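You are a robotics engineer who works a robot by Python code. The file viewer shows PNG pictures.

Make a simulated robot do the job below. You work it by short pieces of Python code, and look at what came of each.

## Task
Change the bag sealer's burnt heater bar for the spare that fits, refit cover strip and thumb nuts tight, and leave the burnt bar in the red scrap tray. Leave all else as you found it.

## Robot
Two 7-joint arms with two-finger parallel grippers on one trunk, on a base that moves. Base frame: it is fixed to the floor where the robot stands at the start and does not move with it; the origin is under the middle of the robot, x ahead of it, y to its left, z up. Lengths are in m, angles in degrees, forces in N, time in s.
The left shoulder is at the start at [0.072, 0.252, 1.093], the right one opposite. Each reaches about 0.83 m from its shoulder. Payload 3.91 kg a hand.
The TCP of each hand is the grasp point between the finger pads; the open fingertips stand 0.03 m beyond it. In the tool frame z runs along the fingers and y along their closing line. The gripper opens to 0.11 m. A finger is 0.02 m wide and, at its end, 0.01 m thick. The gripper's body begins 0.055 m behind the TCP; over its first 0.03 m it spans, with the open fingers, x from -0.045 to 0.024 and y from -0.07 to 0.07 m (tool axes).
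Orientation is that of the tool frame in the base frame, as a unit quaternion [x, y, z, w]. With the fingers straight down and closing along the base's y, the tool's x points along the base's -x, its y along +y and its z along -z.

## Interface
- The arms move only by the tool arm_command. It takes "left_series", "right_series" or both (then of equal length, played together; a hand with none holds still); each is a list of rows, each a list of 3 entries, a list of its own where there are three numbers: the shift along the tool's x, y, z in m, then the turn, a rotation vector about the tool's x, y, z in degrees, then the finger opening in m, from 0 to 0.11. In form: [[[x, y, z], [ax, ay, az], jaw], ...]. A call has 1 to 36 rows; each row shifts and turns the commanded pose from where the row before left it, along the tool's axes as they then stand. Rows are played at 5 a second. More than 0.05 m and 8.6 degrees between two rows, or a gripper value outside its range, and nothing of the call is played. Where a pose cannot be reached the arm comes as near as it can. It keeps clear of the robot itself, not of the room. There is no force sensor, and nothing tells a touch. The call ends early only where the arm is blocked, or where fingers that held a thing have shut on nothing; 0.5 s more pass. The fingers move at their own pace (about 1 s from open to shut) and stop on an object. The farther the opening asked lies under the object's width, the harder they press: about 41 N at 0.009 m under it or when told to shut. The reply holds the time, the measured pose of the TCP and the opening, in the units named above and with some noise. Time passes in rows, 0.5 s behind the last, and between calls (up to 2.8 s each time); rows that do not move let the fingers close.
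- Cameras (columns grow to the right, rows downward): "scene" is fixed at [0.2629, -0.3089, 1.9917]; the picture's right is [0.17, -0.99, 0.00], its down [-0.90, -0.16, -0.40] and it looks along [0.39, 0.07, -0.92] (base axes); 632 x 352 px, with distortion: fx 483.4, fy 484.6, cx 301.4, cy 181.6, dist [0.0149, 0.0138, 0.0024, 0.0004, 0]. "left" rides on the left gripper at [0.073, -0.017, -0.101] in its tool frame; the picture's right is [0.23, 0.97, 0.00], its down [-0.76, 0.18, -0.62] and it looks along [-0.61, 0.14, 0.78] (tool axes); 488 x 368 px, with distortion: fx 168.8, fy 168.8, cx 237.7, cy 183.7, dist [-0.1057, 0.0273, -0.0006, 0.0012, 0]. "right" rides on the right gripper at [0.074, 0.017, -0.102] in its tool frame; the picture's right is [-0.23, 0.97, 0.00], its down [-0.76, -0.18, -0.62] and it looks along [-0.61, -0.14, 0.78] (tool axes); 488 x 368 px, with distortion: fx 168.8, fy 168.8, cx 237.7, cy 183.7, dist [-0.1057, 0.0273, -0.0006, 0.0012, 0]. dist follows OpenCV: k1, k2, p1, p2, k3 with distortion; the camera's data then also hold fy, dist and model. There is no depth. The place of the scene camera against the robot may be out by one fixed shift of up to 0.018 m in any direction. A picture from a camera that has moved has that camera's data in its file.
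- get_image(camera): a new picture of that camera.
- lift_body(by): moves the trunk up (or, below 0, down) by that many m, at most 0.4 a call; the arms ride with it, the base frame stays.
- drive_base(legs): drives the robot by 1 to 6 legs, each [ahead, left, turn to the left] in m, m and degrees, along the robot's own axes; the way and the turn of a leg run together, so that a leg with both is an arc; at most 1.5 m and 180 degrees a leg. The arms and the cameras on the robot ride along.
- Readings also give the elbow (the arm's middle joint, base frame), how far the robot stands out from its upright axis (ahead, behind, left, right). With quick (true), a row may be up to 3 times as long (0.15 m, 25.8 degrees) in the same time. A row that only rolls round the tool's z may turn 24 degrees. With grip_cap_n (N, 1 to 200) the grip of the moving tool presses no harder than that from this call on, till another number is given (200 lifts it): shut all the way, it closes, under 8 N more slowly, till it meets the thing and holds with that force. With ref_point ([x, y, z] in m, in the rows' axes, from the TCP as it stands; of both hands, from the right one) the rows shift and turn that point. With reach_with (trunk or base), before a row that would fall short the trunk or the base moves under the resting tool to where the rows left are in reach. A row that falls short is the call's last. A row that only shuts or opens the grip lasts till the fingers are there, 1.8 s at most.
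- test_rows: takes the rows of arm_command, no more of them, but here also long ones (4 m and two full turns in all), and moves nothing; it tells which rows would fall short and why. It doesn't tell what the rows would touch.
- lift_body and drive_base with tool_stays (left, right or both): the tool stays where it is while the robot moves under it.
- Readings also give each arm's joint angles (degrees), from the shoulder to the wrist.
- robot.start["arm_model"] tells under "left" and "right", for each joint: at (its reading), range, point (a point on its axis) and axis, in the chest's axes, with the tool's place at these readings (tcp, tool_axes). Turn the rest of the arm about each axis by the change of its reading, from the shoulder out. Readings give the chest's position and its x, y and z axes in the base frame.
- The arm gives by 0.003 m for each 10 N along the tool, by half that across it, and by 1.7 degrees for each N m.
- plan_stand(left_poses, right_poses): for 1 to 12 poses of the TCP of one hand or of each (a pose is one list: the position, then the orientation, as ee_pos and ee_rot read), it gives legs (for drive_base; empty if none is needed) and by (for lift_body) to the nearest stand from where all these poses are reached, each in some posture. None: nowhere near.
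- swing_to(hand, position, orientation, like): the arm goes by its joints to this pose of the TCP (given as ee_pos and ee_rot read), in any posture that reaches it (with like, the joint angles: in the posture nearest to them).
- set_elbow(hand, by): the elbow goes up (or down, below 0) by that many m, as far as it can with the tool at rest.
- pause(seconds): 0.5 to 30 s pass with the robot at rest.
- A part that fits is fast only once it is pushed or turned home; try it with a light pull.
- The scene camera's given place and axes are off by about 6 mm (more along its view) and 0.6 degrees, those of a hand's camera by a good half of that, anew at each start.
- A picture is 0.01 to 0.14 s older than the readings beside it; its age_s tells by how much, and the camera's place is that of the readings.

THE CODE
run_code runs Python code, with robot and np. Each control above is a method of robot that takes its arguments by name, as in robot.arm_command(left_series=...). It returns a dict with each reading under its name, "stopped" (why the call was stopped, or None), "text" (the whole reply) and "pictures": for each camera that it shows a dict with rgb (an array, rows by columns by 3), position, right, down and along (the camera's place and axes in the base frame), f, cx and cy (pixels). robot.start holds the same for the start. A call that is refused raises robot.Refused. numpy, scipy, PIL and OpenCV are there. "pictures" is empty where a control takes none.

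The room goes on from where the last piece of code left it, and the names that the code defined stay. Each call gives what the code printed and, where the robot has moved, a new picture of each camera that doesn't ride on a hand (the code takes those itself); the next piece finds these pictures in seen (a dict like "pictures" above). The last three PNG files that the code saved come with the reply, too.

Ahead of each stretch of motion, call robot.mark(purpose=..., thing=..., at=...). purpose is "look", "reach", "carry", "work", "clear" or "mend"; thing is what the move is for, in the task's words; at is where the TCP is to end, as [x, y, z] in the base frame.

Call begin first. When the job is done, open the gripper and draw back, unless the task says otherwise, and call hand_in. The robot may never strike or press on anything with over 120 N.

Request:
begin()

```text
The code runs in /workdir/runs/start0.
time: 0.0
left_ee_pos: [0.4335, 0.0038, 1.1591]
left_ee_rot: [0.0, 1.0, 0.0, 0.0]
left_finger_gap: 0.11
left_joint angles: [142.4, 10.1, -72.6, 86.9, -67.9, 111.1, -95.6]
left_elbow: [0.3767, 0.2777, 1.2254]
right_ee_pos: [0.3254, -0.3788, 1.0776]
right_ee_rot: [0.002, 1.0, 0.0, 0.0]
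right_finger_gap: 0.1098
right_joint angles: [43.2, 118.0, 8.0, 128.7, 124.8, -88.9, 37.1]
right_elbow: [0.0626, -0.5449, 1.2544]
trunk travel left (down, up): [-0.357, 0.157]
robot x, y, heading: [0.0002, 0.0022, 0.1]
stands out: [0.481, 0.304, 0.351, 0.625]
chest position: [0.0539, -0.0002, 1.102]
chest axes: [[0.8637, 0.0, -0.504], [0.0, 1.0, 0.0], [0.504, 0.0, 0.8637]]
at 0 s; pictures: scene
```

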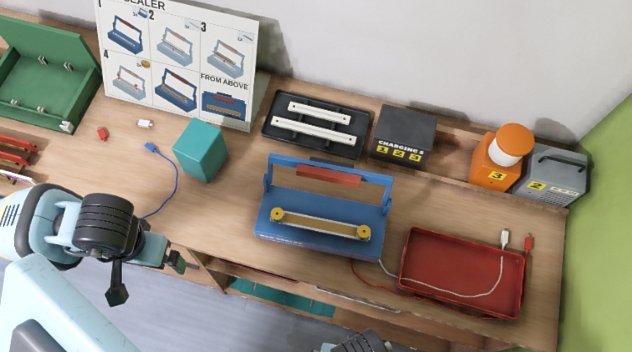

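```python
import numpy as np, cv2
from PIL import Image
print(robot.start.keys())
print(robot.start['arm_model'])
print({k:{kk:(vv if kk!='rgb' else vv.shape) for kk,vv in v.items()} for k,v in robot.start['pictures'].items()})
def up(img,box=None,s=4,name='a.png'):
    if box: 
        x0,y0,x1,y1=box; img=img[y0:y1,x0:x1]
    Image.fromarray(cv2.resize(img,None,fx=s,fy=s,interpolation=cv2.INTER_CUBIC)).save(name)
ims=[robot.get_image(camera='scene') for i in range(6)]
print(ims[0].keys(), ims[0]['text'])
sc=np.mean([i['pictures']['scene']['rgb'].astype(float) for i in ims],0).astype(np.uint8)
up(sc,None,2.5,'a.png')
up(sc,(85,0,275,140),7,'b.png')
up(sc,(240,80,420,280),6,'c.png')
```

```text
dict_keys(['stopped', 'text', 'time', 'left_ee_pos', 'left_ee_rot', 'left_finger_gap', 'left_joint angles', 'left_elbow', 'right_ee_pos', 'right_ee_rot', 'right_finger_gap', 'right_joint angles', 'right_elbow', 'trunk travel left (down, up)', 'robot x, y, heading', 'stands out', 'chest position', 'chest axes', 'pictures', 'arm_model'])
{'left': {'at': [142.38, 10.14, -72.57, 86.94, -67.86, 111.09, -95.6], 'range': [[-66.0, 170.0], [-23.0, 147.0], [-147.0, 147.0], [2.0, 144.0], [-164.0, 164.0], [-115.0, 115.0], [-172.0, 172.0]], 'point': [[0.02, 0.182, 0.0], [0.02, 0.252, 0.0], [0.08, 0.2696, 0.0778], [0.2159, 0.2824, 0.269], [0.2241, 0.1979, 0.3269], [0.2027, 0.004, 0.4015], [0.2304, 0.0039, 0.354]], 'axis': [[0.0, -1.0, 0.0], [-0.7921, 0.0, 0.6104], [-0.6009, -0.176, -0.7797], [0.7879, -0.2949, -0.5406], [0.1026, 0.9284, -0.3571], [0.8594, 0.0981, 0.5019], [-0.5043, 0.0003, 0.8635]], 'slides': [False, False, False, False, False, False, False], 'tcp': [0.2985, 0.0039, 0.2374], 'tool_axes': [[-0.8635, -0.0006, -0.5043], [-0.0003, 1.0, -0.0006], [0.5043, -0.0003, -0.8635]]}, 'right':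 {'at': [43.21, 118.04, 8.03, 128.68, 124.81, -88.88, 37.14], 'range': [[-66.0, 170.0], [-23.0, 147.0], [-147.0, 147.0], [2.0, 144.0], [-164.0, 164.0], [-115.0, 115.0], [-172.0, 172.0]], 'point': [[0.02, -0.182, 0.0], [0.02, -0.252, 0.0], [-0.0121, -0.3401, 0.0342], [-0.068, -0.5438, 0.1371], [0.0051, -0.504, 0.1973], [0.151, -0.378, 0.2778], [0.1788, -0.378, 0.2304]], 'axis': [[0.0, -1.0, 0.0], [-0.7289, 0.0, -0.6847], [-0.3218, -0.8826, 0.3426], [-0.7002, 0.4655, 0.5414], [0.6986, 0.6029, 0.3853], [0.5204, -0.7978, 0.3045], [0.5046, -0.0004, -0.8634]], 'slides': [False, False, False, False, False, False, False], 'tcp': [0.2469, -0.3781, 0.1138], 'tool_axes': [[-0.8634, 0.001, -0.5046], [0.0011, 1.0, 0.0002], [0.5046, -0.0004, -0.8634]]}}
{'scene': {'position': array([ 0.2629, -0.3089,  1.9917]), 'right': array([ 0.1719, -0.9851,  0.    ]), 'down': array([-0.9042, -0.1578, -0.3969]), 'along': array([ 0.391 ,  0.0682, -0.9179]), 'f': 483.4, 'cx': 301.4, 'cy': 181.6, 'fy': 484.6, 'dist': array([0.0149, 0.0138, 0.0024, 0.0004, 0.    ]), 'model': 'radial', 'age_s': 0.042, 'rgb': (352, 632, 3)}, 'right': {'position': array([ 0.2518, -0.3608,  1.1787]), 'right': array([2.292e-01, 9.734e-01, 9.000e-04]), 'down': array([ 0.7608, -0.1796,  0.6237]), 'along': array([ 0.6072, -0.1422, -0.7817]), 'f': 168.8, 'cx': 237.7, 'cy': 183.7, 'fy': 168.8, 'dist': array([-0.1057,  0.0273, -0.0006,  0.0012,  0.    ]), 'model': 'radial', 'age_s': 0.041, 'rgb': (368, 488, 3)}, 'left': {'position': array([ 0.3584, -0.0134,  1.2588]), 'right': array([-0.228 ,  0.9737, -0.0016]), 'down': array([0.7607, 0.1791, 0.6238]), 'along': array([ 0.6076,  0.1409, -0.7816]), 'f': 168.8, 'cx': 237.7, 'cy': 183.7, 'fy': 168.8, 'dist': array([-0.1057,  0.0273, -0.0006,  0.0012,  0.    ]), 'model': 'radial', 'age_s':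 0.029, 'rgb': (368, 488, 3)}}
dict_keys(['stopped', 'text', 'taken', 'pictures']) taken
at 0 s; pictures: a.png, b.png, c.png
```

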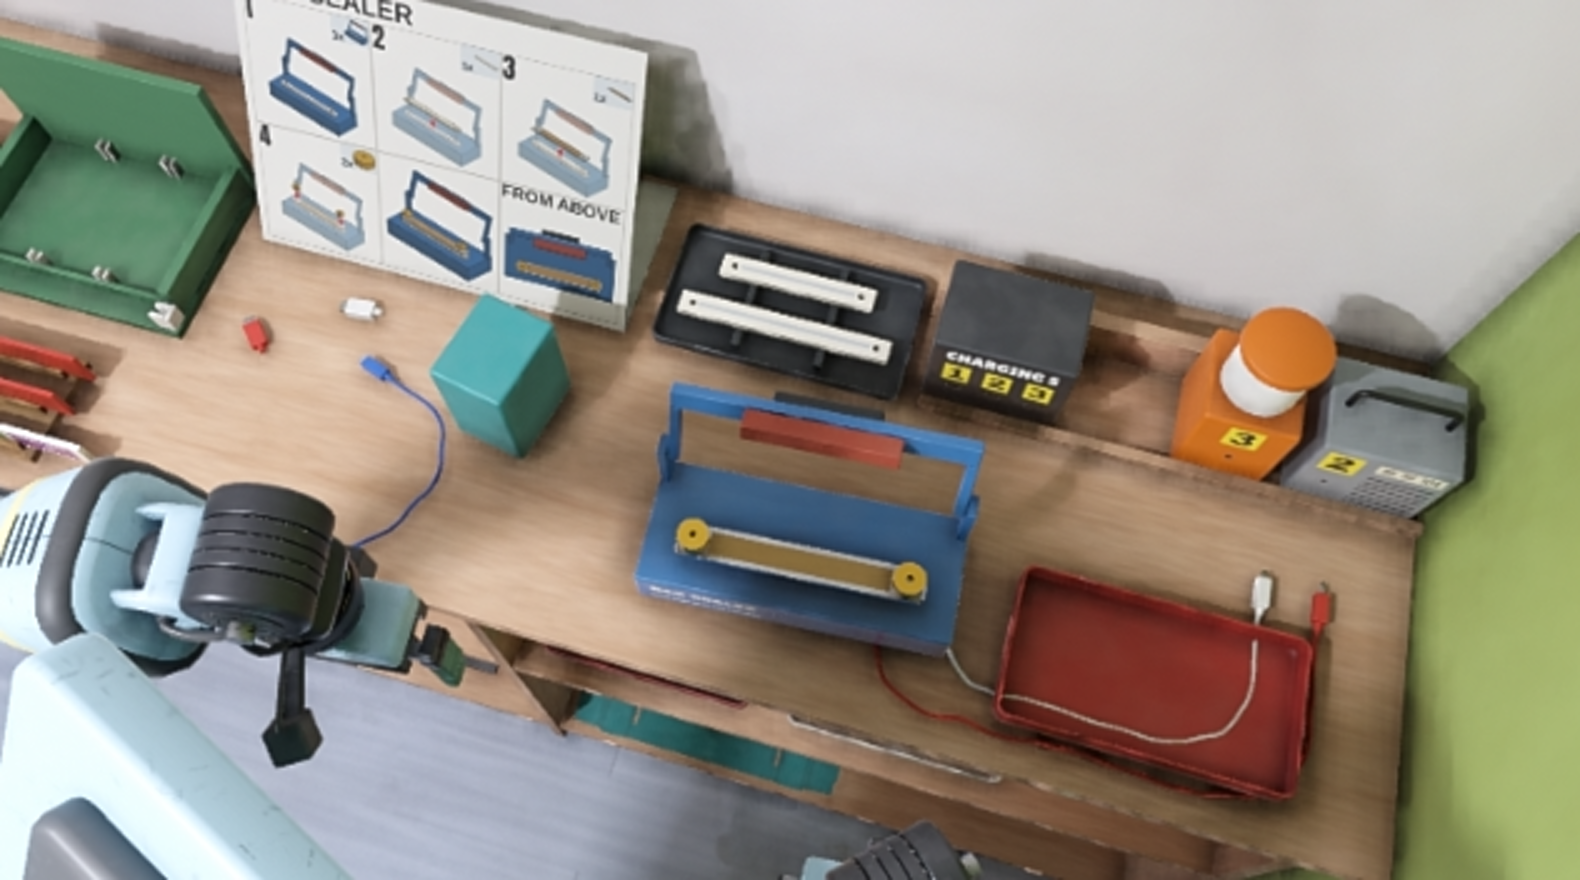

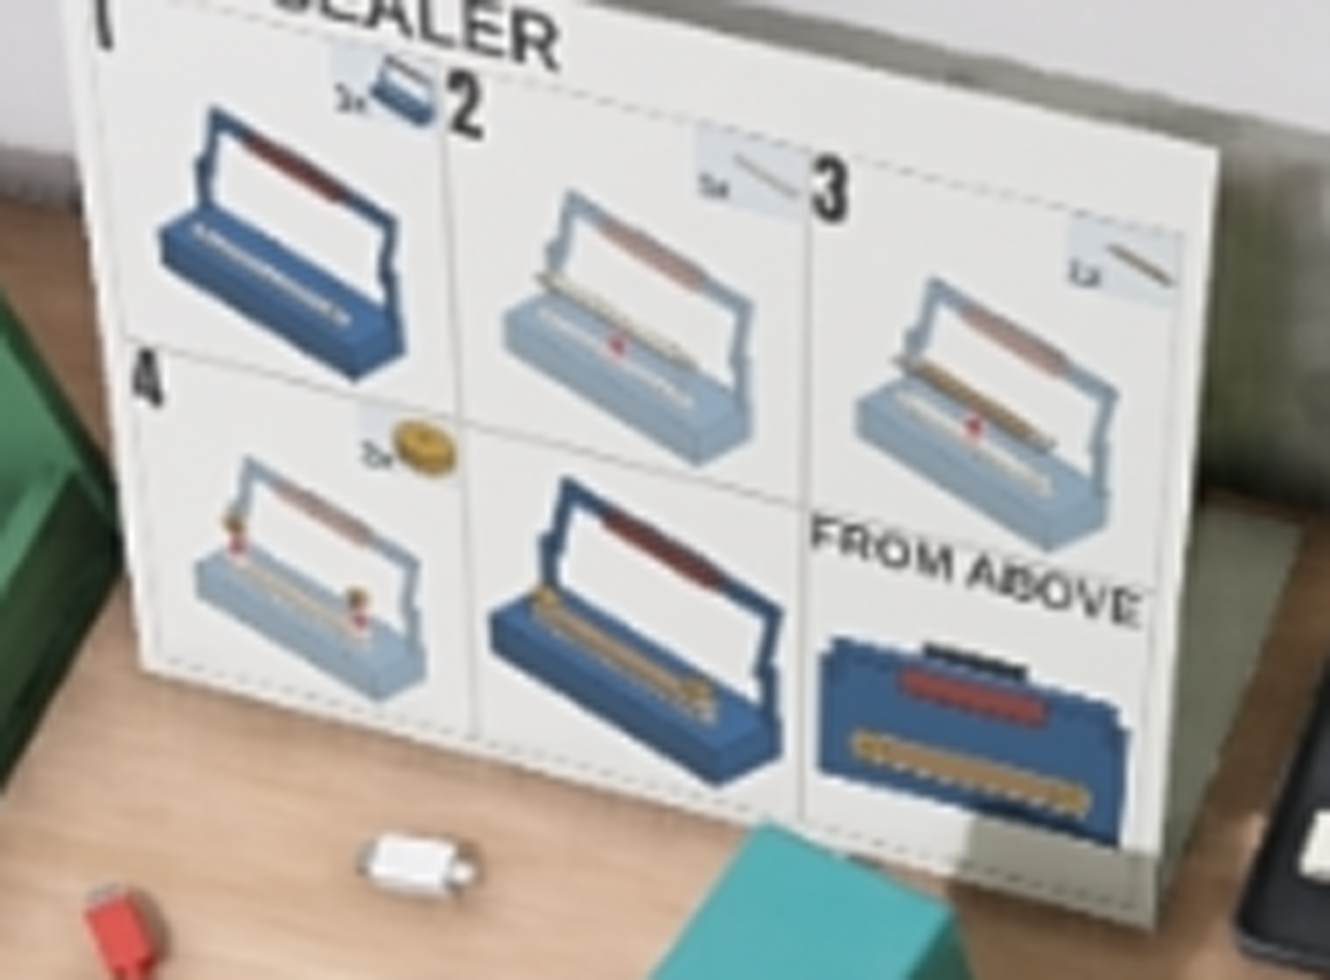

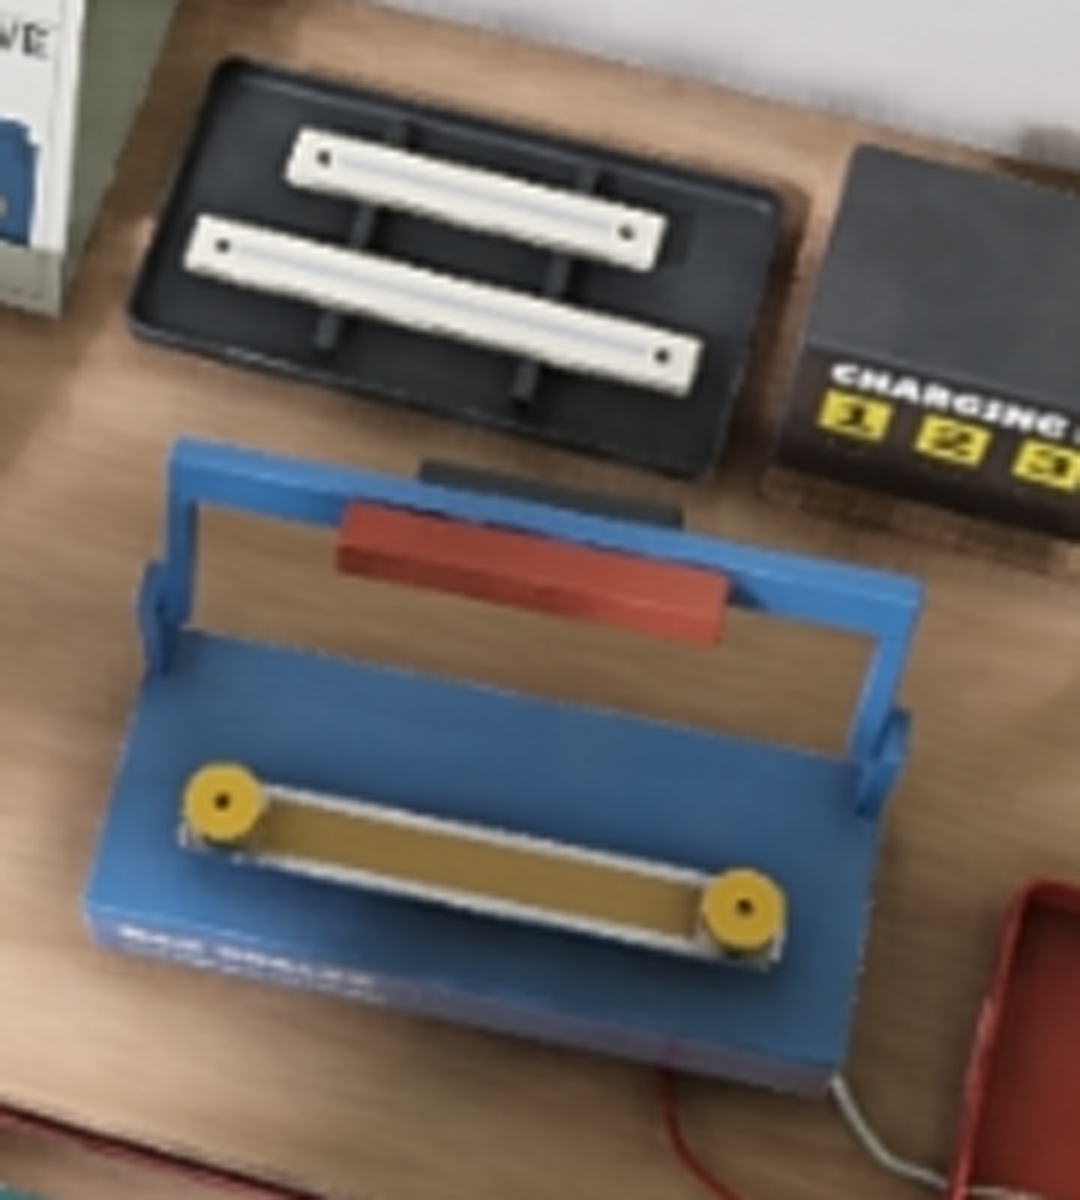

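```python
def grab(cam,n=4):
    ps=[robot.get_image(camera=cam)['pictures'][cam] for i in range(n)]
    p=dict(ps[-1]); p['rgb']=np.mean([q['rgb'].astype(float) for q in ps],0).round().astype(np.uint8)
    for k in ['position','right','down','along']:
        p[k]=np.mean([q[k] for q in ps],0)
    return p
S0=grab('scene',8); L0=grab('left'); R0=grab('right')
up(L0['rgb'],None,3,'a.png'); up(R0['rgb'],None,3,'b.png')
```

```text
at 0 s; pictures: a.png, b.png
```

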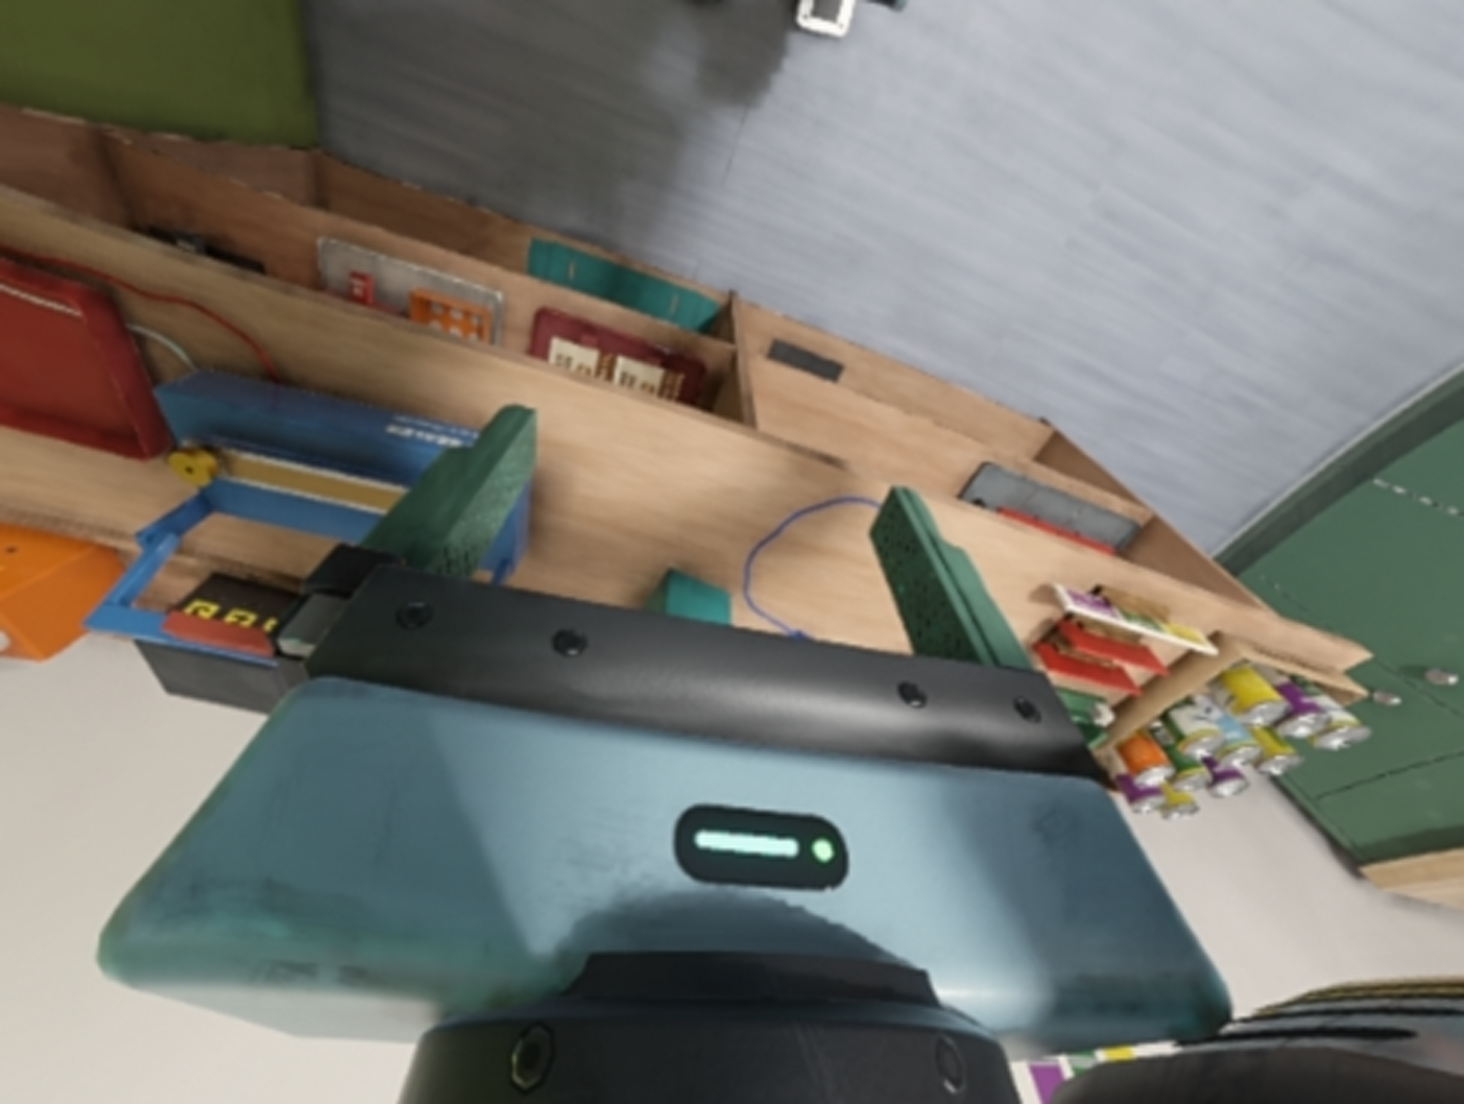

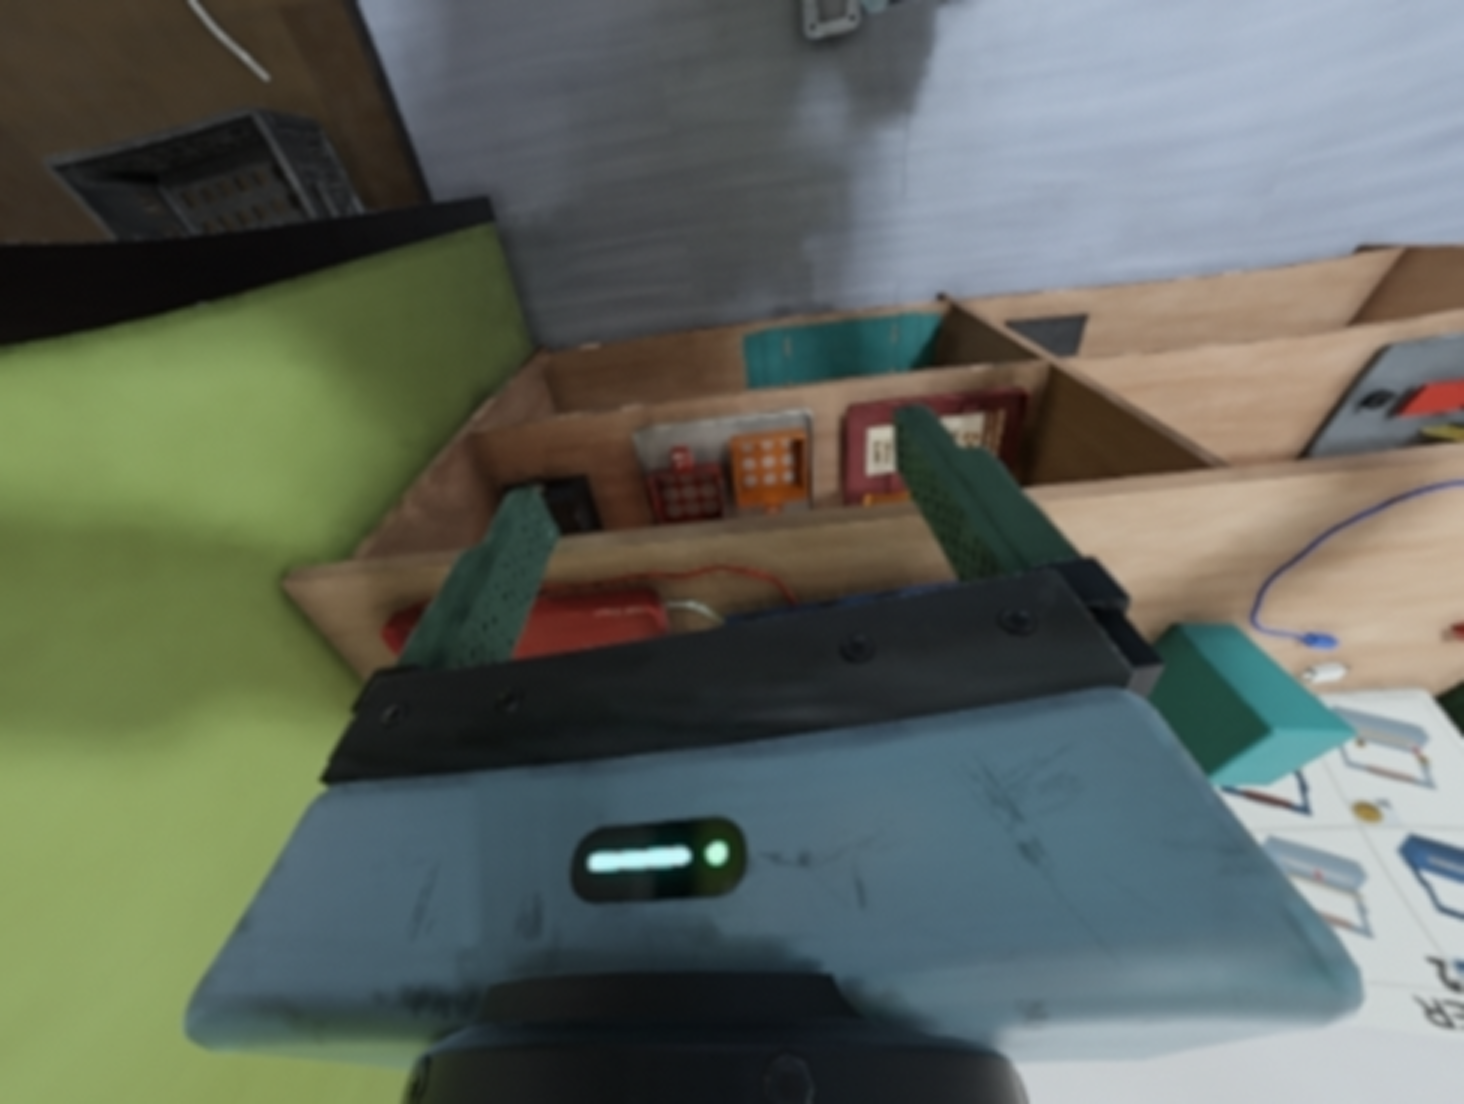

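```python
from scipy.spatial.transform import Rotation as Rot
np.set_printoptions(precision=4,suppress=True,linewidth=160)
def Kd(p): return np.array([[p['f'],0,p['cx']],[0,p['fy'],p['cy']],[0,0,1.]]), np.array(p['dist'],float)
def Rc(p):
    M=np.array([p['right'],p['down'],p['along']]).T
    u,s,v=np.linalg.svd(M); return u@v
def ray(p,uv):
    K,d=Kd(p)
    n=cv2.undistortPointsIter(np.array([[uv]],float),K,d,None,None,(3,100,1e-9))[0,0]
    v=Rc(p)@np.array([n[0],n[1],1]); return np.array(p['position']),v/np.linalg.norm(v)
def onz(p,uv,z):
    o,v=ray(p,uv); return o+v*(z-o[2])/v[2]
def proj(p,X):
    K,d=Kd(p); X=np.atleast_2d(X).astype(float)
    Xc=(X-p['position'])@Rc(p)
    return cv2.projectPoints(Xc,np.zeros(3),np.zeros(3),K,d)[0][:,0]
def tri(*obs):
    A=np.zeros((3,3));b=np.zeros(3);rs=[]
    for p,uv in obs:
        o,v=ray(p,uv);M=np.eye(3)-np.outer(v,v);A+=M;b+=M@o;rs.append((o,M))
    X=np.linalg.solve(A,b); return X,[round(float(np.linalg.norm(M@(X-o))),4) for o,M in rs]
def px(x,y,s,x0=0,y0=0): return ((x+.5)/s-.5+x0,(y+.5)/s-.5+y0)
c=lambda x,y:px(x,y,6,240,80)
a=lambda x,y:px(x,y,2.5)
h=lambda x,y:px(x,y,3)
print('nutR',tri((S0,c(744,908)),(L0,h(191,468))))
print('corner top FR',tri((S0,c(842,1062)),(L0,h(155,390))))
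print('arm top R',tri((S0,c(920,583)),(L0,h(87,627))))
print('blue plug',tri((S0,a(377,367)),(R0,h(1320,640))))
print('white plug',tri((S0,a(362,309)),(R0,h(1325,673))))
print('table corner', tri((S0,a(1391,905)),(R0,h(283,583))))
```

```text
nutR (array([ 0.6256, -0.3898,  0.9246]), [0.0051, 0.0051])
corner top FR (array([ 0.5861, -0.4388,  0.8796]), [0.006, 0.006])
arm top R (array([ 0.7262, -0.4312,  1.0197]), [0.0033, 0.0033])
blue plug (array([0.7776, 0.1886, 0.8522]), [0.0025, 0.0025])
white plug (array([0.8419, 0.2238, 0.8547]), [0.002, 0.002])
table corner (array([ 0.4389, -0.8434,  0.8444]), [0.0173, 0.0173])
at 0 s; pictures: none, as the robot has not moved
```

```python
for n,uv,z in [('nutL',c(222,801),.92),('nutR',c(744,908),.92),('sealer FL',c(85,908),.885),('FR',c(842,1062),.885),('BL',c(160,625),.885),('BR',c(890,770),.885),
 ('armL',c(175,440),1.02),('armR',c(920,583),1.02),('long L',c(223,246),.865),('long R',c(662,356),.865),('short L',c(323,158),.865),('short R',c(626,232),.865),
 ('red TL',a(1030,567),.875),('red TR',a(1313,640),.875),('red BR',a(1295,797),.875),('red BL',a(995,720),.875),('edge1',a(470,620),.845),('edge2',a(1300,855),.845),
 ('teal bottom',a(518,457),.845),('black tray',a(655,335),.86),('bt2',a(897,400),.86),('bt3',a(928,280),.86),('bt4',a(695,225),.86),('wall',a(900,225),.845),('corner',a(1420,525),.845)]:
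    print(n,onz(S0,uv,z))
up(S0['rgb'],(250,190,390,270),10,'a.png')
up(L0['rgb'],(20,110,190,240),8,'b.png')
up(S0['rgb'],(330,200,560,340),6,'c.png')
```

```text
nutL [ 0.6303 -0.1856  0.92  ]
nutR [ 0.6222 -0.3921  0.92  ]
sealer FL [ 0.5888 -0.1366  0.885 ]
FR [ 0.5786 -0.4399  0.885 ]
BL [ 0.7136 -0.1414  0.885 ]
BR [ 0.702  -0.4461  0.885 ]
armL [ 0.7333 -0.1523  1.02  ]
armR [ 0.7229 -0.4328  1.02  ]
long L [ 0.907  -0.1293  0.865 ]
long R [ 0.8856 -0.3303  0.865 ]
short L [ 0.9599 -0.1652  0.865 ]
short R [ 0.9452 -0.306   0.865 ]
red TL [ 0.6684 -0.5087  0.875 ]
red TR [ 0.6431 -0.7755  0.875 ]
red BR [ 0.4954 -0.7578  0.875 ]
red BL [ 0.5162 -0.4889  0.875 ]
edge1 [0.5315 0.0192 0.845 ]
edge2 [ 0.4514 -0.7737  0.845 ]
teal bottom [0.7071 0.0162 0.845 ]
black tray [ 0.8635 -0.0967  0.86  ]
bt2 [ 0.8315 -0.3605  0.86  ]
bt3 [ 0.9812 -0.3755  0.86  ]
bt4 [ 1.0073 -0.1121  0.86  ]
wall [ 1.0568 -0.337   0.845 ]
corner [ 0.7916 -0.894   0.845 ]
at 0 s; pictures: a.png, b.png, c.png
```

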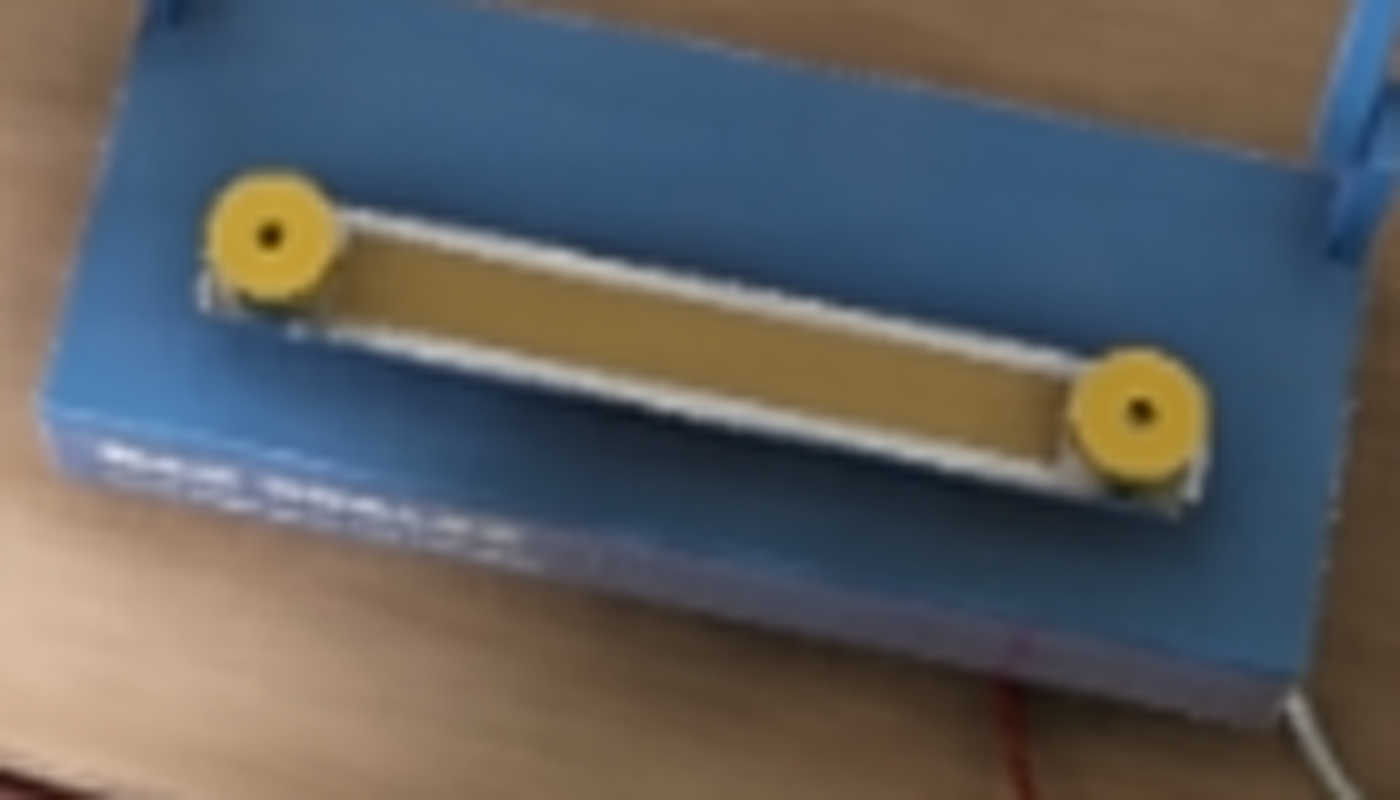

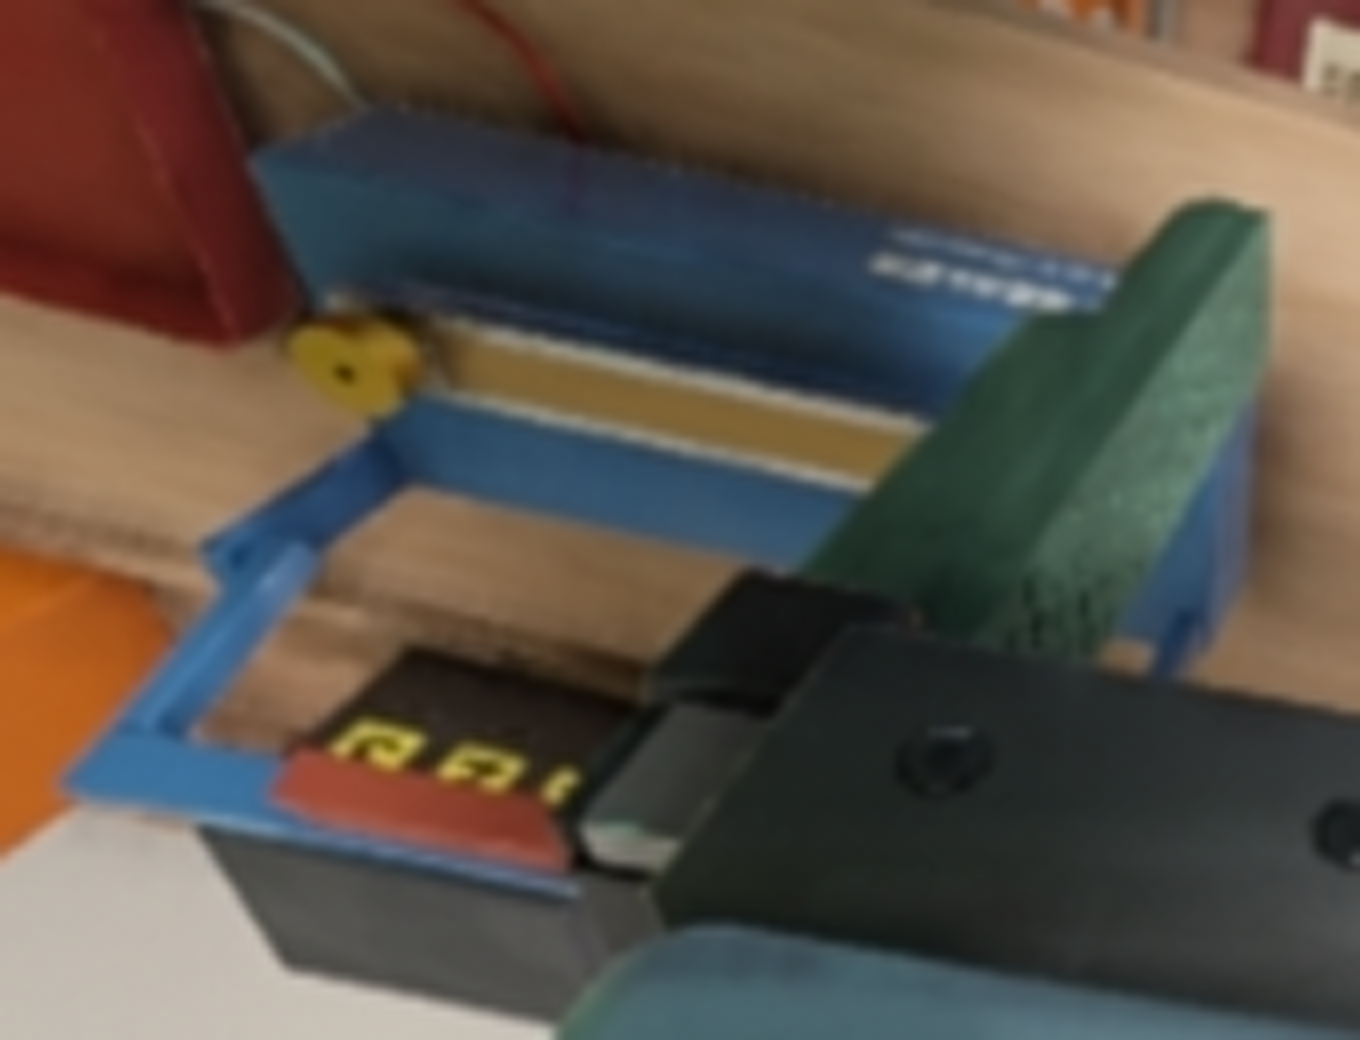

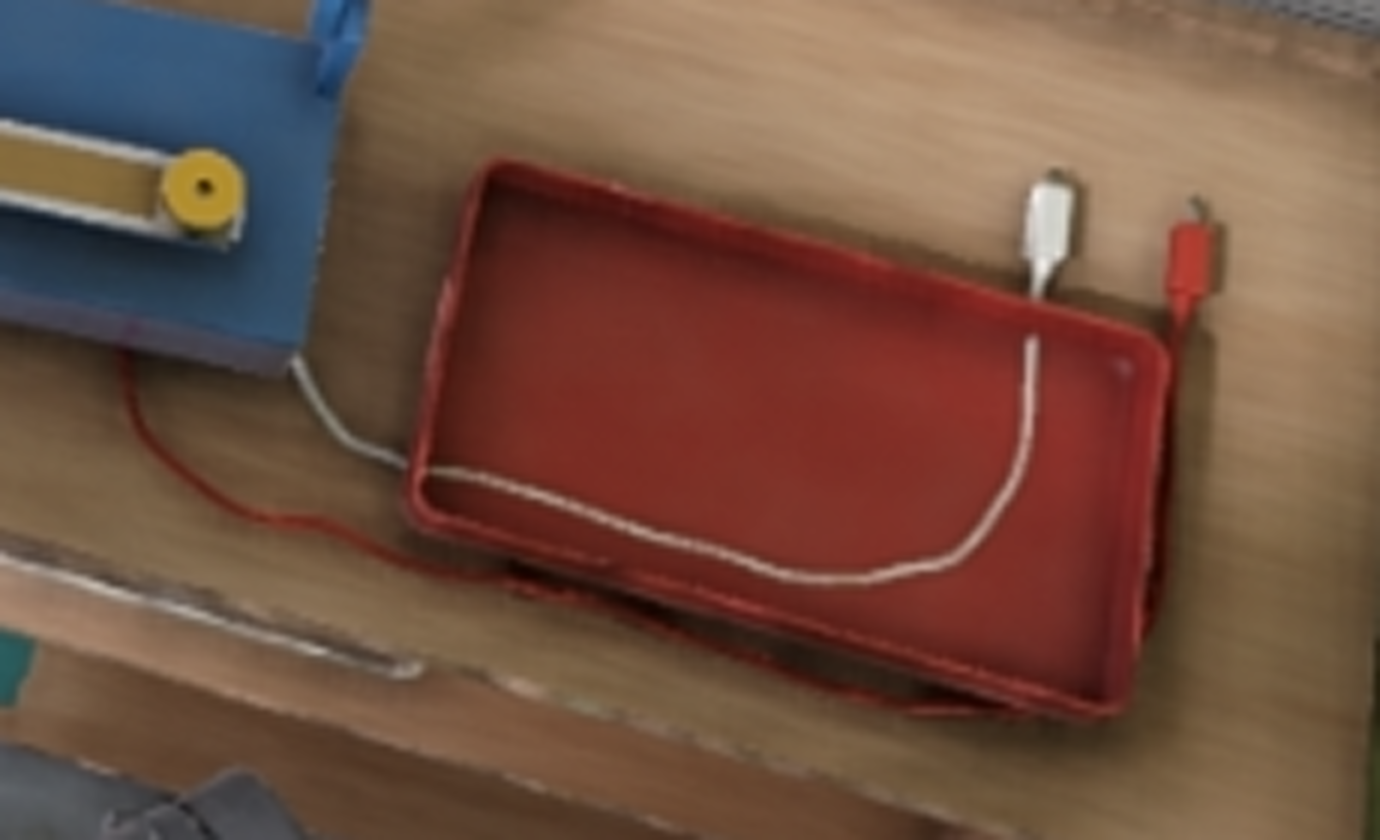

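```python
def Rdown(yaw): return Rot.from_euler('z',yaw,degrees=True)*Rot.from_quat([0,1,0,0])
def pose(p,yaw): return list(map(float,p))+Rdown(yaw).as_quat().tolist()
# hand size from left camera picture (tool frame)
camL=dict(L0); camL.update(position=np.array([0.073,-0.017,-0.101]),right=np.array([0.228,0.9737,0]),down=np.array([-0.7607,0.1791,-0.6238]),along=np.array([-0.6076,0.1409,0.7816]))
def onx(p,uv,x):
    o,v=ray(p,uv); return o+v*(x-o[0])/v[0]
for uv in [(100,965),(1230,1010),(310,680),(1100,782),(385,567),(1040,675)]:
    print(uv,onx(camL,h(*uv),0.024),onx(camL,h(*uv),0.03))
for uv in [(535,408),(500,408),(890,487),(915,490)]: print(uv,onx(camL,h(*uv),0.01))
rp=[pose([0.896,-0.23,0.885],84),pose([0.896,-0.23,1.08],84),pose([0.626,-0.29,0.92],88),pose([0.58,-0.63,0.88],85),pose([0.63,-0.186,0.935],0),pose([0.622,-0.392,0.935],0)]
print(robot.plan_stand(right_poses=rp)['text'])
print(robot.plan_stand(right_poses=rp,left_poses=[pose([0.626,-0.29,0.92],-92),pose([0.63,-0.186,0.935],0)])['text'])
print(robot.plan_stand(right_poses=rp[2:],left_poses=[pose([0.896,-0.23,0.885],-96),pose([0.626,-0.29,0.92],-92),pose([0.63,-0.186,0.935],0)])['text'])
```

```text
(100, 965) [ 0.024  -0.0478 -0.0943] [ 0.03   -0.044  -0.0951]
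(1230, 1010) [ 0.024   0.0453 -0.0941] [ 0.03    0.0377 -0.095 ]
(310, 680) [ 0.024  -0.0484 -0.0714] [ 0.03   -0.0445 -0.075 ]
(1100, 782) [ 0.024   0.0465 -0.0716] [ 0.03    0.0387 -0.0752]
(385, 567) [ 0.024  -0.0491 -0.0535] [ 0.03   -0.0452 -0.0594]
(1040, 675) [ 0.024   0.0468 -0.0539] [ 0.03    0.039  -0.0596]
(535, 408) [ 0.01   -0.0523  0.0284]
(500, 408) [ 0.01   -0.0605  0.0244]
(890, 487) [0.01   0.0508 0.026 ]
(915, 490) [0.01   0.0597 0.0277]
legs: [[0.225, 0.0, 0.0], [0.0, 0.0, 15.0]]
by: 0.0
legs: None
by: None
legs: [[0.225, -0.15, 0.0], [0.0, 0.0, -30.0]]
by: 0.1
at 0 s; pictures: scene
```

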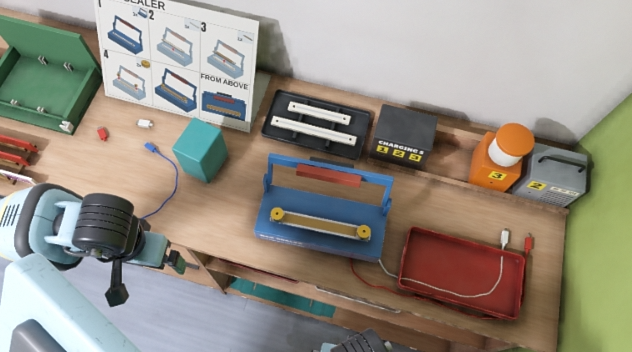

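```python
print(tri((L0,h(802,30)),(R0,h(806,38))),tri((L0,h(846,35)),(R0,h(857,28))))
for z in [0,0.1,0.2]:
    print(z,onz(L0,h(823,35),z),onz(R0,h(830,38),z),onz(L0,h(900,8),z),onz(R0,h(890,8),z))
print('cab floor',onz(R0,h(540,350),0),onz(R0,h(943,295),0),onz(L0,h(733,290),0),onz(L0,h(1045,418),0),'part',onz(R0,h(492,198),0),onz(R0,h(430,203),0))
print(tri((R0,h(943,295)),(L0,h(733,290))))
AM=robot.start['arm_model']
def fk(arm,q,full=False):
    m=AM[arm]; R=np.eye(3); t=np.zeros(3); pts=[];axs=[]
    for i in range(7):
        p=np.array(m['point'][i]);ax=np.array(m['axis'][i]);ax/=np.linalg.norm(ax)
        pts.append(R@p+t);axs.append(R@ax)
        Ri=cv2.Rodrigues(ax*np.radians(q[i]-m['at'][i]))[0]
        t=t+R@(p-Ri@p);R=R@Ri
    P=R@np.array(m['tcp'])+t; A=R@np.array(m['tool_axes']).T
    return (P,A,np.array(pts),np.array(axs)) if full else (P,A)
C0=(np.array(robot.start['chest position']),np.array(robot.start['chest axes']).T)
for arm in ['left','right']:
    P,A=fk(arm,robot.start[arm+'_joint angles']);print(C0[0]+C0[1]@P,(C0[1]@A).round(3))
def ik(arm,p,R,q0,C,it=80,null=0.03):
    rg=np.array(AM[arm]['range']);q=np.array(q0,float)
    pt=C[1].T@(np.array(p)-C[0]);Rt=C[1].T@R.as_matrix()
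    mid=rg.mean(1);hw=(rg[:,1]-rg[:,0])/2
    for k in range(it):
        P,A,pts,axs=fk(arm,q,True)
        e=np.r_[pt-P,0.2*cv2.Rodrigues(Rt@A.T)[0][:,0]]
        J=np.r_[np.cross(axs,P-pts).T,0.2*axs.T]
        free=np.ones(7)
        for _ in range(3):
            Jf=J*free; Ji=Jf.T@np.linalg.inv(Jf@Jf.T+1e-4*np.eye(6))
            dq=Ji@e+((np.diag(free)-Ji@Jf)@(-null*((q-mid)/hw)**5) if k<it-10 else 0)
            dq=np.degrees(dq);dq*=min(1,12/max(1e-9,abs(dq).max()))
            bad=((q+dq<rg[:,0])|(q+dq>rg[:,1]))&(free>0)&((q<=rg[:,0]+1e-6)|(q>=rg[:,1]-1e-6))
            if not bad.any():break
            free[bad]=0
        q=np.clip(q+dq,rg[:,0],rg[:,1])
    return q,np.linalg.norm(e),C[0]+C[1]@pts[3]
def chest(dx,dy,th,C=C0):
    Rz=Rot.from_euler('z',th,degrees=True).as_matrix(); return (Rz@C[0]+[dx,dy,0],Rz@C[1])
T={'nutR':([0.622,-0.392,0.935],0),'nutL':([0.63,-0.186,0.935],0),'bar+':([0.626,-0.29,0.92],88),'bar-':([0.626,-0.29,0.92],-92),'spare+':([0.896,-0.23,0.885],84),'spare-':([0.896,-0.23,0.885],-96),'over+':([0.8,-0.23,1.08],84),'scrap+':([0.58,-0.63,0.88],85),'scrap-':([0.58,-0.63,0.88],-95)}
for st in [(0.2,-0.1,0),(0.2,-0.25,-6),(0.18,-0.1,15)]:
    print(st);C=chest(*st)
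    for arm in ['right','left']:
        for n,(p,y) in T.items():
            q,e,el=ik(arm,p,Rdown(y),robot.start[arm+'_joint angles'],C);print('  ',arm,n,q.round(0),round(e,4),el.round(2))
```

```text
(array([-0.2051,  0.1985, -1.8571]), [0.0712, 0.0712]) (array([-0.1355,  0.3221, -1.398 ]), [0.0804, 0.0804])
0 [0.1046 0.1298 0.    ] [ 0.1056 -0.1205  0.    ] [0.0376 0.2524 0.    ] [ 0.0902 -0.0176  0.    ]
0.1 [0.1248 0.1184 0.1   ] [ 0.118  -0.1409  0.1   ] [0.063  0.2313 0.1   ] [ 0.1039 -0.0467  0.1   ]
0.2 [0.1449 0.107  0.2   ] [ 0.1304 -0.1613  0.2   ] [0.0885 0.2102 0.2   ] [ 0.1176 -0.0758  0.2   ]
cab floor [ 0.4941 -0.8302  0.    ] [0.5818 0.0769 0.    ] [0.5782 0.0801 0.    ] [0.6746 0.9856 0.    ] part [ 0.1858 -0.8006  0.    ] [ 0.1587 -0.9281  0.    ]
(array([ 0.5814,  0.0799, -0.0063]), [0.0022, 0.0022])
[0.4315 0.0035 1.1566] [[-1.    -0.001  0.001]
 [-0.001  1.     0.   ]
 [-0.001  0.    -1.   ]]
[ 0.3244 -0.3783  1.0755] [[-1.  0. -0.]
 [ 0.  1. -0.]
 [ 0. -0. -1.]]
(0.2, -0.1, 0)
   right nutR [-10. 128.  35. 124. 109. -65.  54.] 0.0 [ 0.43 -0.6   1.24]
   right nutL [-51. 147.  86. 116.  97. -86.  85.] 0.022 [ 0.57 -0.51  1.09]
   right bar+ [-27. 139.  55. 123. 105. -67. -17.] 0.0 [ 0.51 -0.55  1.22]
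   right bar- [-22. 142.  48. 123. 108. -62. 161.] 0.0 [ 0.5  -0.54  1.25]
   right spare+ [-64. 147.  93.  71.  85. -79. -35.] 0.1166 [ 0.57 -0.51  1.1 ]
   right spare- [-63. 147.  91.  73.  86. -76. 144.] 0.1046 [ 0.57 -0.51  1.1 ]
   right over+ [-37. 147.  84.  79. 108. -92. -29.] 0.0746 [ 0.56 -0.51  1.17]
   right scrap+ [ 51.  99. -32. 110.  94. -78. -69.] 0.0 [ 0.28 -0.68  1.13]
   right scrap- [ 32. 108. -20. 110. 102. -67. 109.] 0.0 [ 0.3  -0.67  1.19]
   left nutR [124. -23. -89.  61. -88.  81. -91.] 0.0646 [ 0.56 -0.01  1.15]
   left nutL [128.  -0. -92.  90. -82.  87. -90.] 0.0 [0.6  0.12 1.13]
   left bar+ [128. -19. -95.  67. -80.  86.  -6.] 0.0 [0.57 0.01 1.13]
   left bar- [ 125.  -15.  -92.   75.  -88.   87. -172.] 0.0402 [0.58 0.04 1.07]
   left spare+ [118. -23. -90.  17. -93.  76. -56.] 0.0661 [ 0.57 -0.01  1.08]
   left spare- [ 134.   -7. -120.   63. -101.   49. -172.] 0.1717 [0.58 0.07 1.18]
   left over+ [139. -23. -90.  23. -77.  98. -49.] 0.0272 [ 0.55 -0.01  1.19]
   left scrap+ [ 115.  -23. -100.   62.  -96.   55.   12.] 0.2809 [ 0.56 -0.01  1.03]
   left scrap- [ 109.  -23.  -89.   59. -107.   64. -168.] 0.2859 [ 0.57 -0.01  1.07]
(0.2, -0.25, -6)
   right nutR [-51. 147.  86. 115.  97. -87.  78.] 0.0118 [ 0.52 -0.69  1.09]
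   right nutL [-56. 147.  91. 116.  89. -72.  96.] 0.1858 [ 0.51 -0.69  1.16]
   right bar+ [-56. 147.  88. 116.  91. -80.  -0.] 0.1004 [ 0.52 -0.69  1.07]
   right bar- [-49. 147.  80. 114.  98. -72. 172.] 0.0929 [ 0.52 -0.69  1.1 ]
   right spare+ [-58. 147.  82.  80.  88. -64.  -8.] 0.299 [ 0.52 -0.69  1.07]
   right spare- [-66. 147. 100.  84.  74. -71. 162.] 0.2765 [ 0.52 -0.69  1.1 ]
   right over+ [-46. 147.  97.  86.  98. -81.  -4.] 0.2493 [ 0.5  -0.69  1.2 ]
   right scrap+ [-14. 121.  29. 123.  99. -63. -41.] 0.0 [ 0.36 -0.8   1.21]
   right scrap- [ -7. 130.  18. 123. 105. -53. 136.] 0.0 [ 0.37 -0.77  1.25]
   left nutR [128.  -2. -93.  87. -82.  87. -85.] 0.0 [ 0.62 -0.08  1.14]
   left nutL [126.  34. -90. 119. -84.  90. -89.] 0.0 [0.6  0.12 1.12]
   left bar+ [129.  15. -96. 106. -83.  84.   4.] 0.0 [0.63 0.02 1.14]
   left bar- [ 126.   17.  -93.  107.  -86.   88. -172.] 0.0154 [0.63 0.02 1.06]
   left spare+ [119.  -4. -92.  23. -88.  88. -64.] 0.0 [ 0.62 -0.09  1.08]
   left spare- [ 148.    4. -147.   88.  -92.   31. -172.] 0.1265 [ 0.6  -0.03  1.23]
   left over+ [141.  13. -93.  63. -73. 100. -39.] 0.0 [0.61 0.01 1.21]
   left scrap+ [114. -23. -89.  62. -98.  76.   2.] 0.1004 [ 0.57 -0.19  1.1 ]
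   left scrap- [ 121.  -23.  -97.   62.  -89.   70. -172.] 0.1132 [ 0.57 -0.19  1.06]
(0.18, -0.1, 15)
   right nutR [ 28. 111.  -2. 132. 103. -73.  55.] 0.0 [ 0.43 -0.62  1.21]
   right nutL [-21. 138.  51. 126. 108. -66.  85.] 0.0 [ 0.58 -0.47  1.24]
   right bar+ [ -7. 122.  32. 132. 103. -66. -15.] 0.0 [ 0.52 -0.55  1.23]
   right bar- [  2. 136.  16. 132. 112. -51. 160.] 0.0 [ 0.51 -0.51  1.3 ]
   right spare+ [-57. 147.  80.  58.  96. -84. -45.] 0.0 [ 0.64 -0.4   1.1 ]
   right spare- [-57. 147.  81.  58.  96. -85. 135.] 0.0 [ 0.64 -0.4   1.1 ]
   right over+ [-21. 142.  58.  81. 120. -90. -35.] 0.0 [ 0.58 -0.45  1.25]
   right scrap+ [ 82. 119. -73. 113. 100. -67. -76.] 0.0 [ 0.29 -0.65  1.18]
   right scrap- [ 68. 122. -67. 113. 106. -59. 102.] 0.0 [ 0.31 -0.63  1.22]
   left nutR [131. -23. -98.  72. -79.  59. -94.] 0.1425 [0.51 0.09 1.1 ]
   left nutL [ 127.  -21.  -92.   67.  -82.   89. -107.] 0.0 [0.51 0.1  1.13]
   left bar+ [128. -23. -96.  64. -81.  76.  -9.] 0.0863 [0.51 0.09 1.09]
   left bar- [ 121.  -23.  -87.   69.  -99.   85. -172.] 0.1138 [0.51 0.08 1.14]
   left spare+ [119. -23. -97.  34. -89.  61. -49.] 0.1464 [0.51 0.09 1.07]
   left spare- [ 129.  -23. -120.   57. -107.   41. -172.] 0.1939 [0.5  0.09 1.15]
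   left over+ [144. -23. -99.  40. -64.  76. -45.] 0.1011 [0.49 0.08 1.19]
   left scrap+ [ 113.  -23.  -99.   65. -101.   58.   17.] 0.4082 [0.5  0.08 1.01]
   left scrap- [ 110.  -23.  -99.   80. -111.   36. -172.] 0.319 [0.49 0.08 0.99]
at 0 s; pictures: none, as the robot has not moved
```

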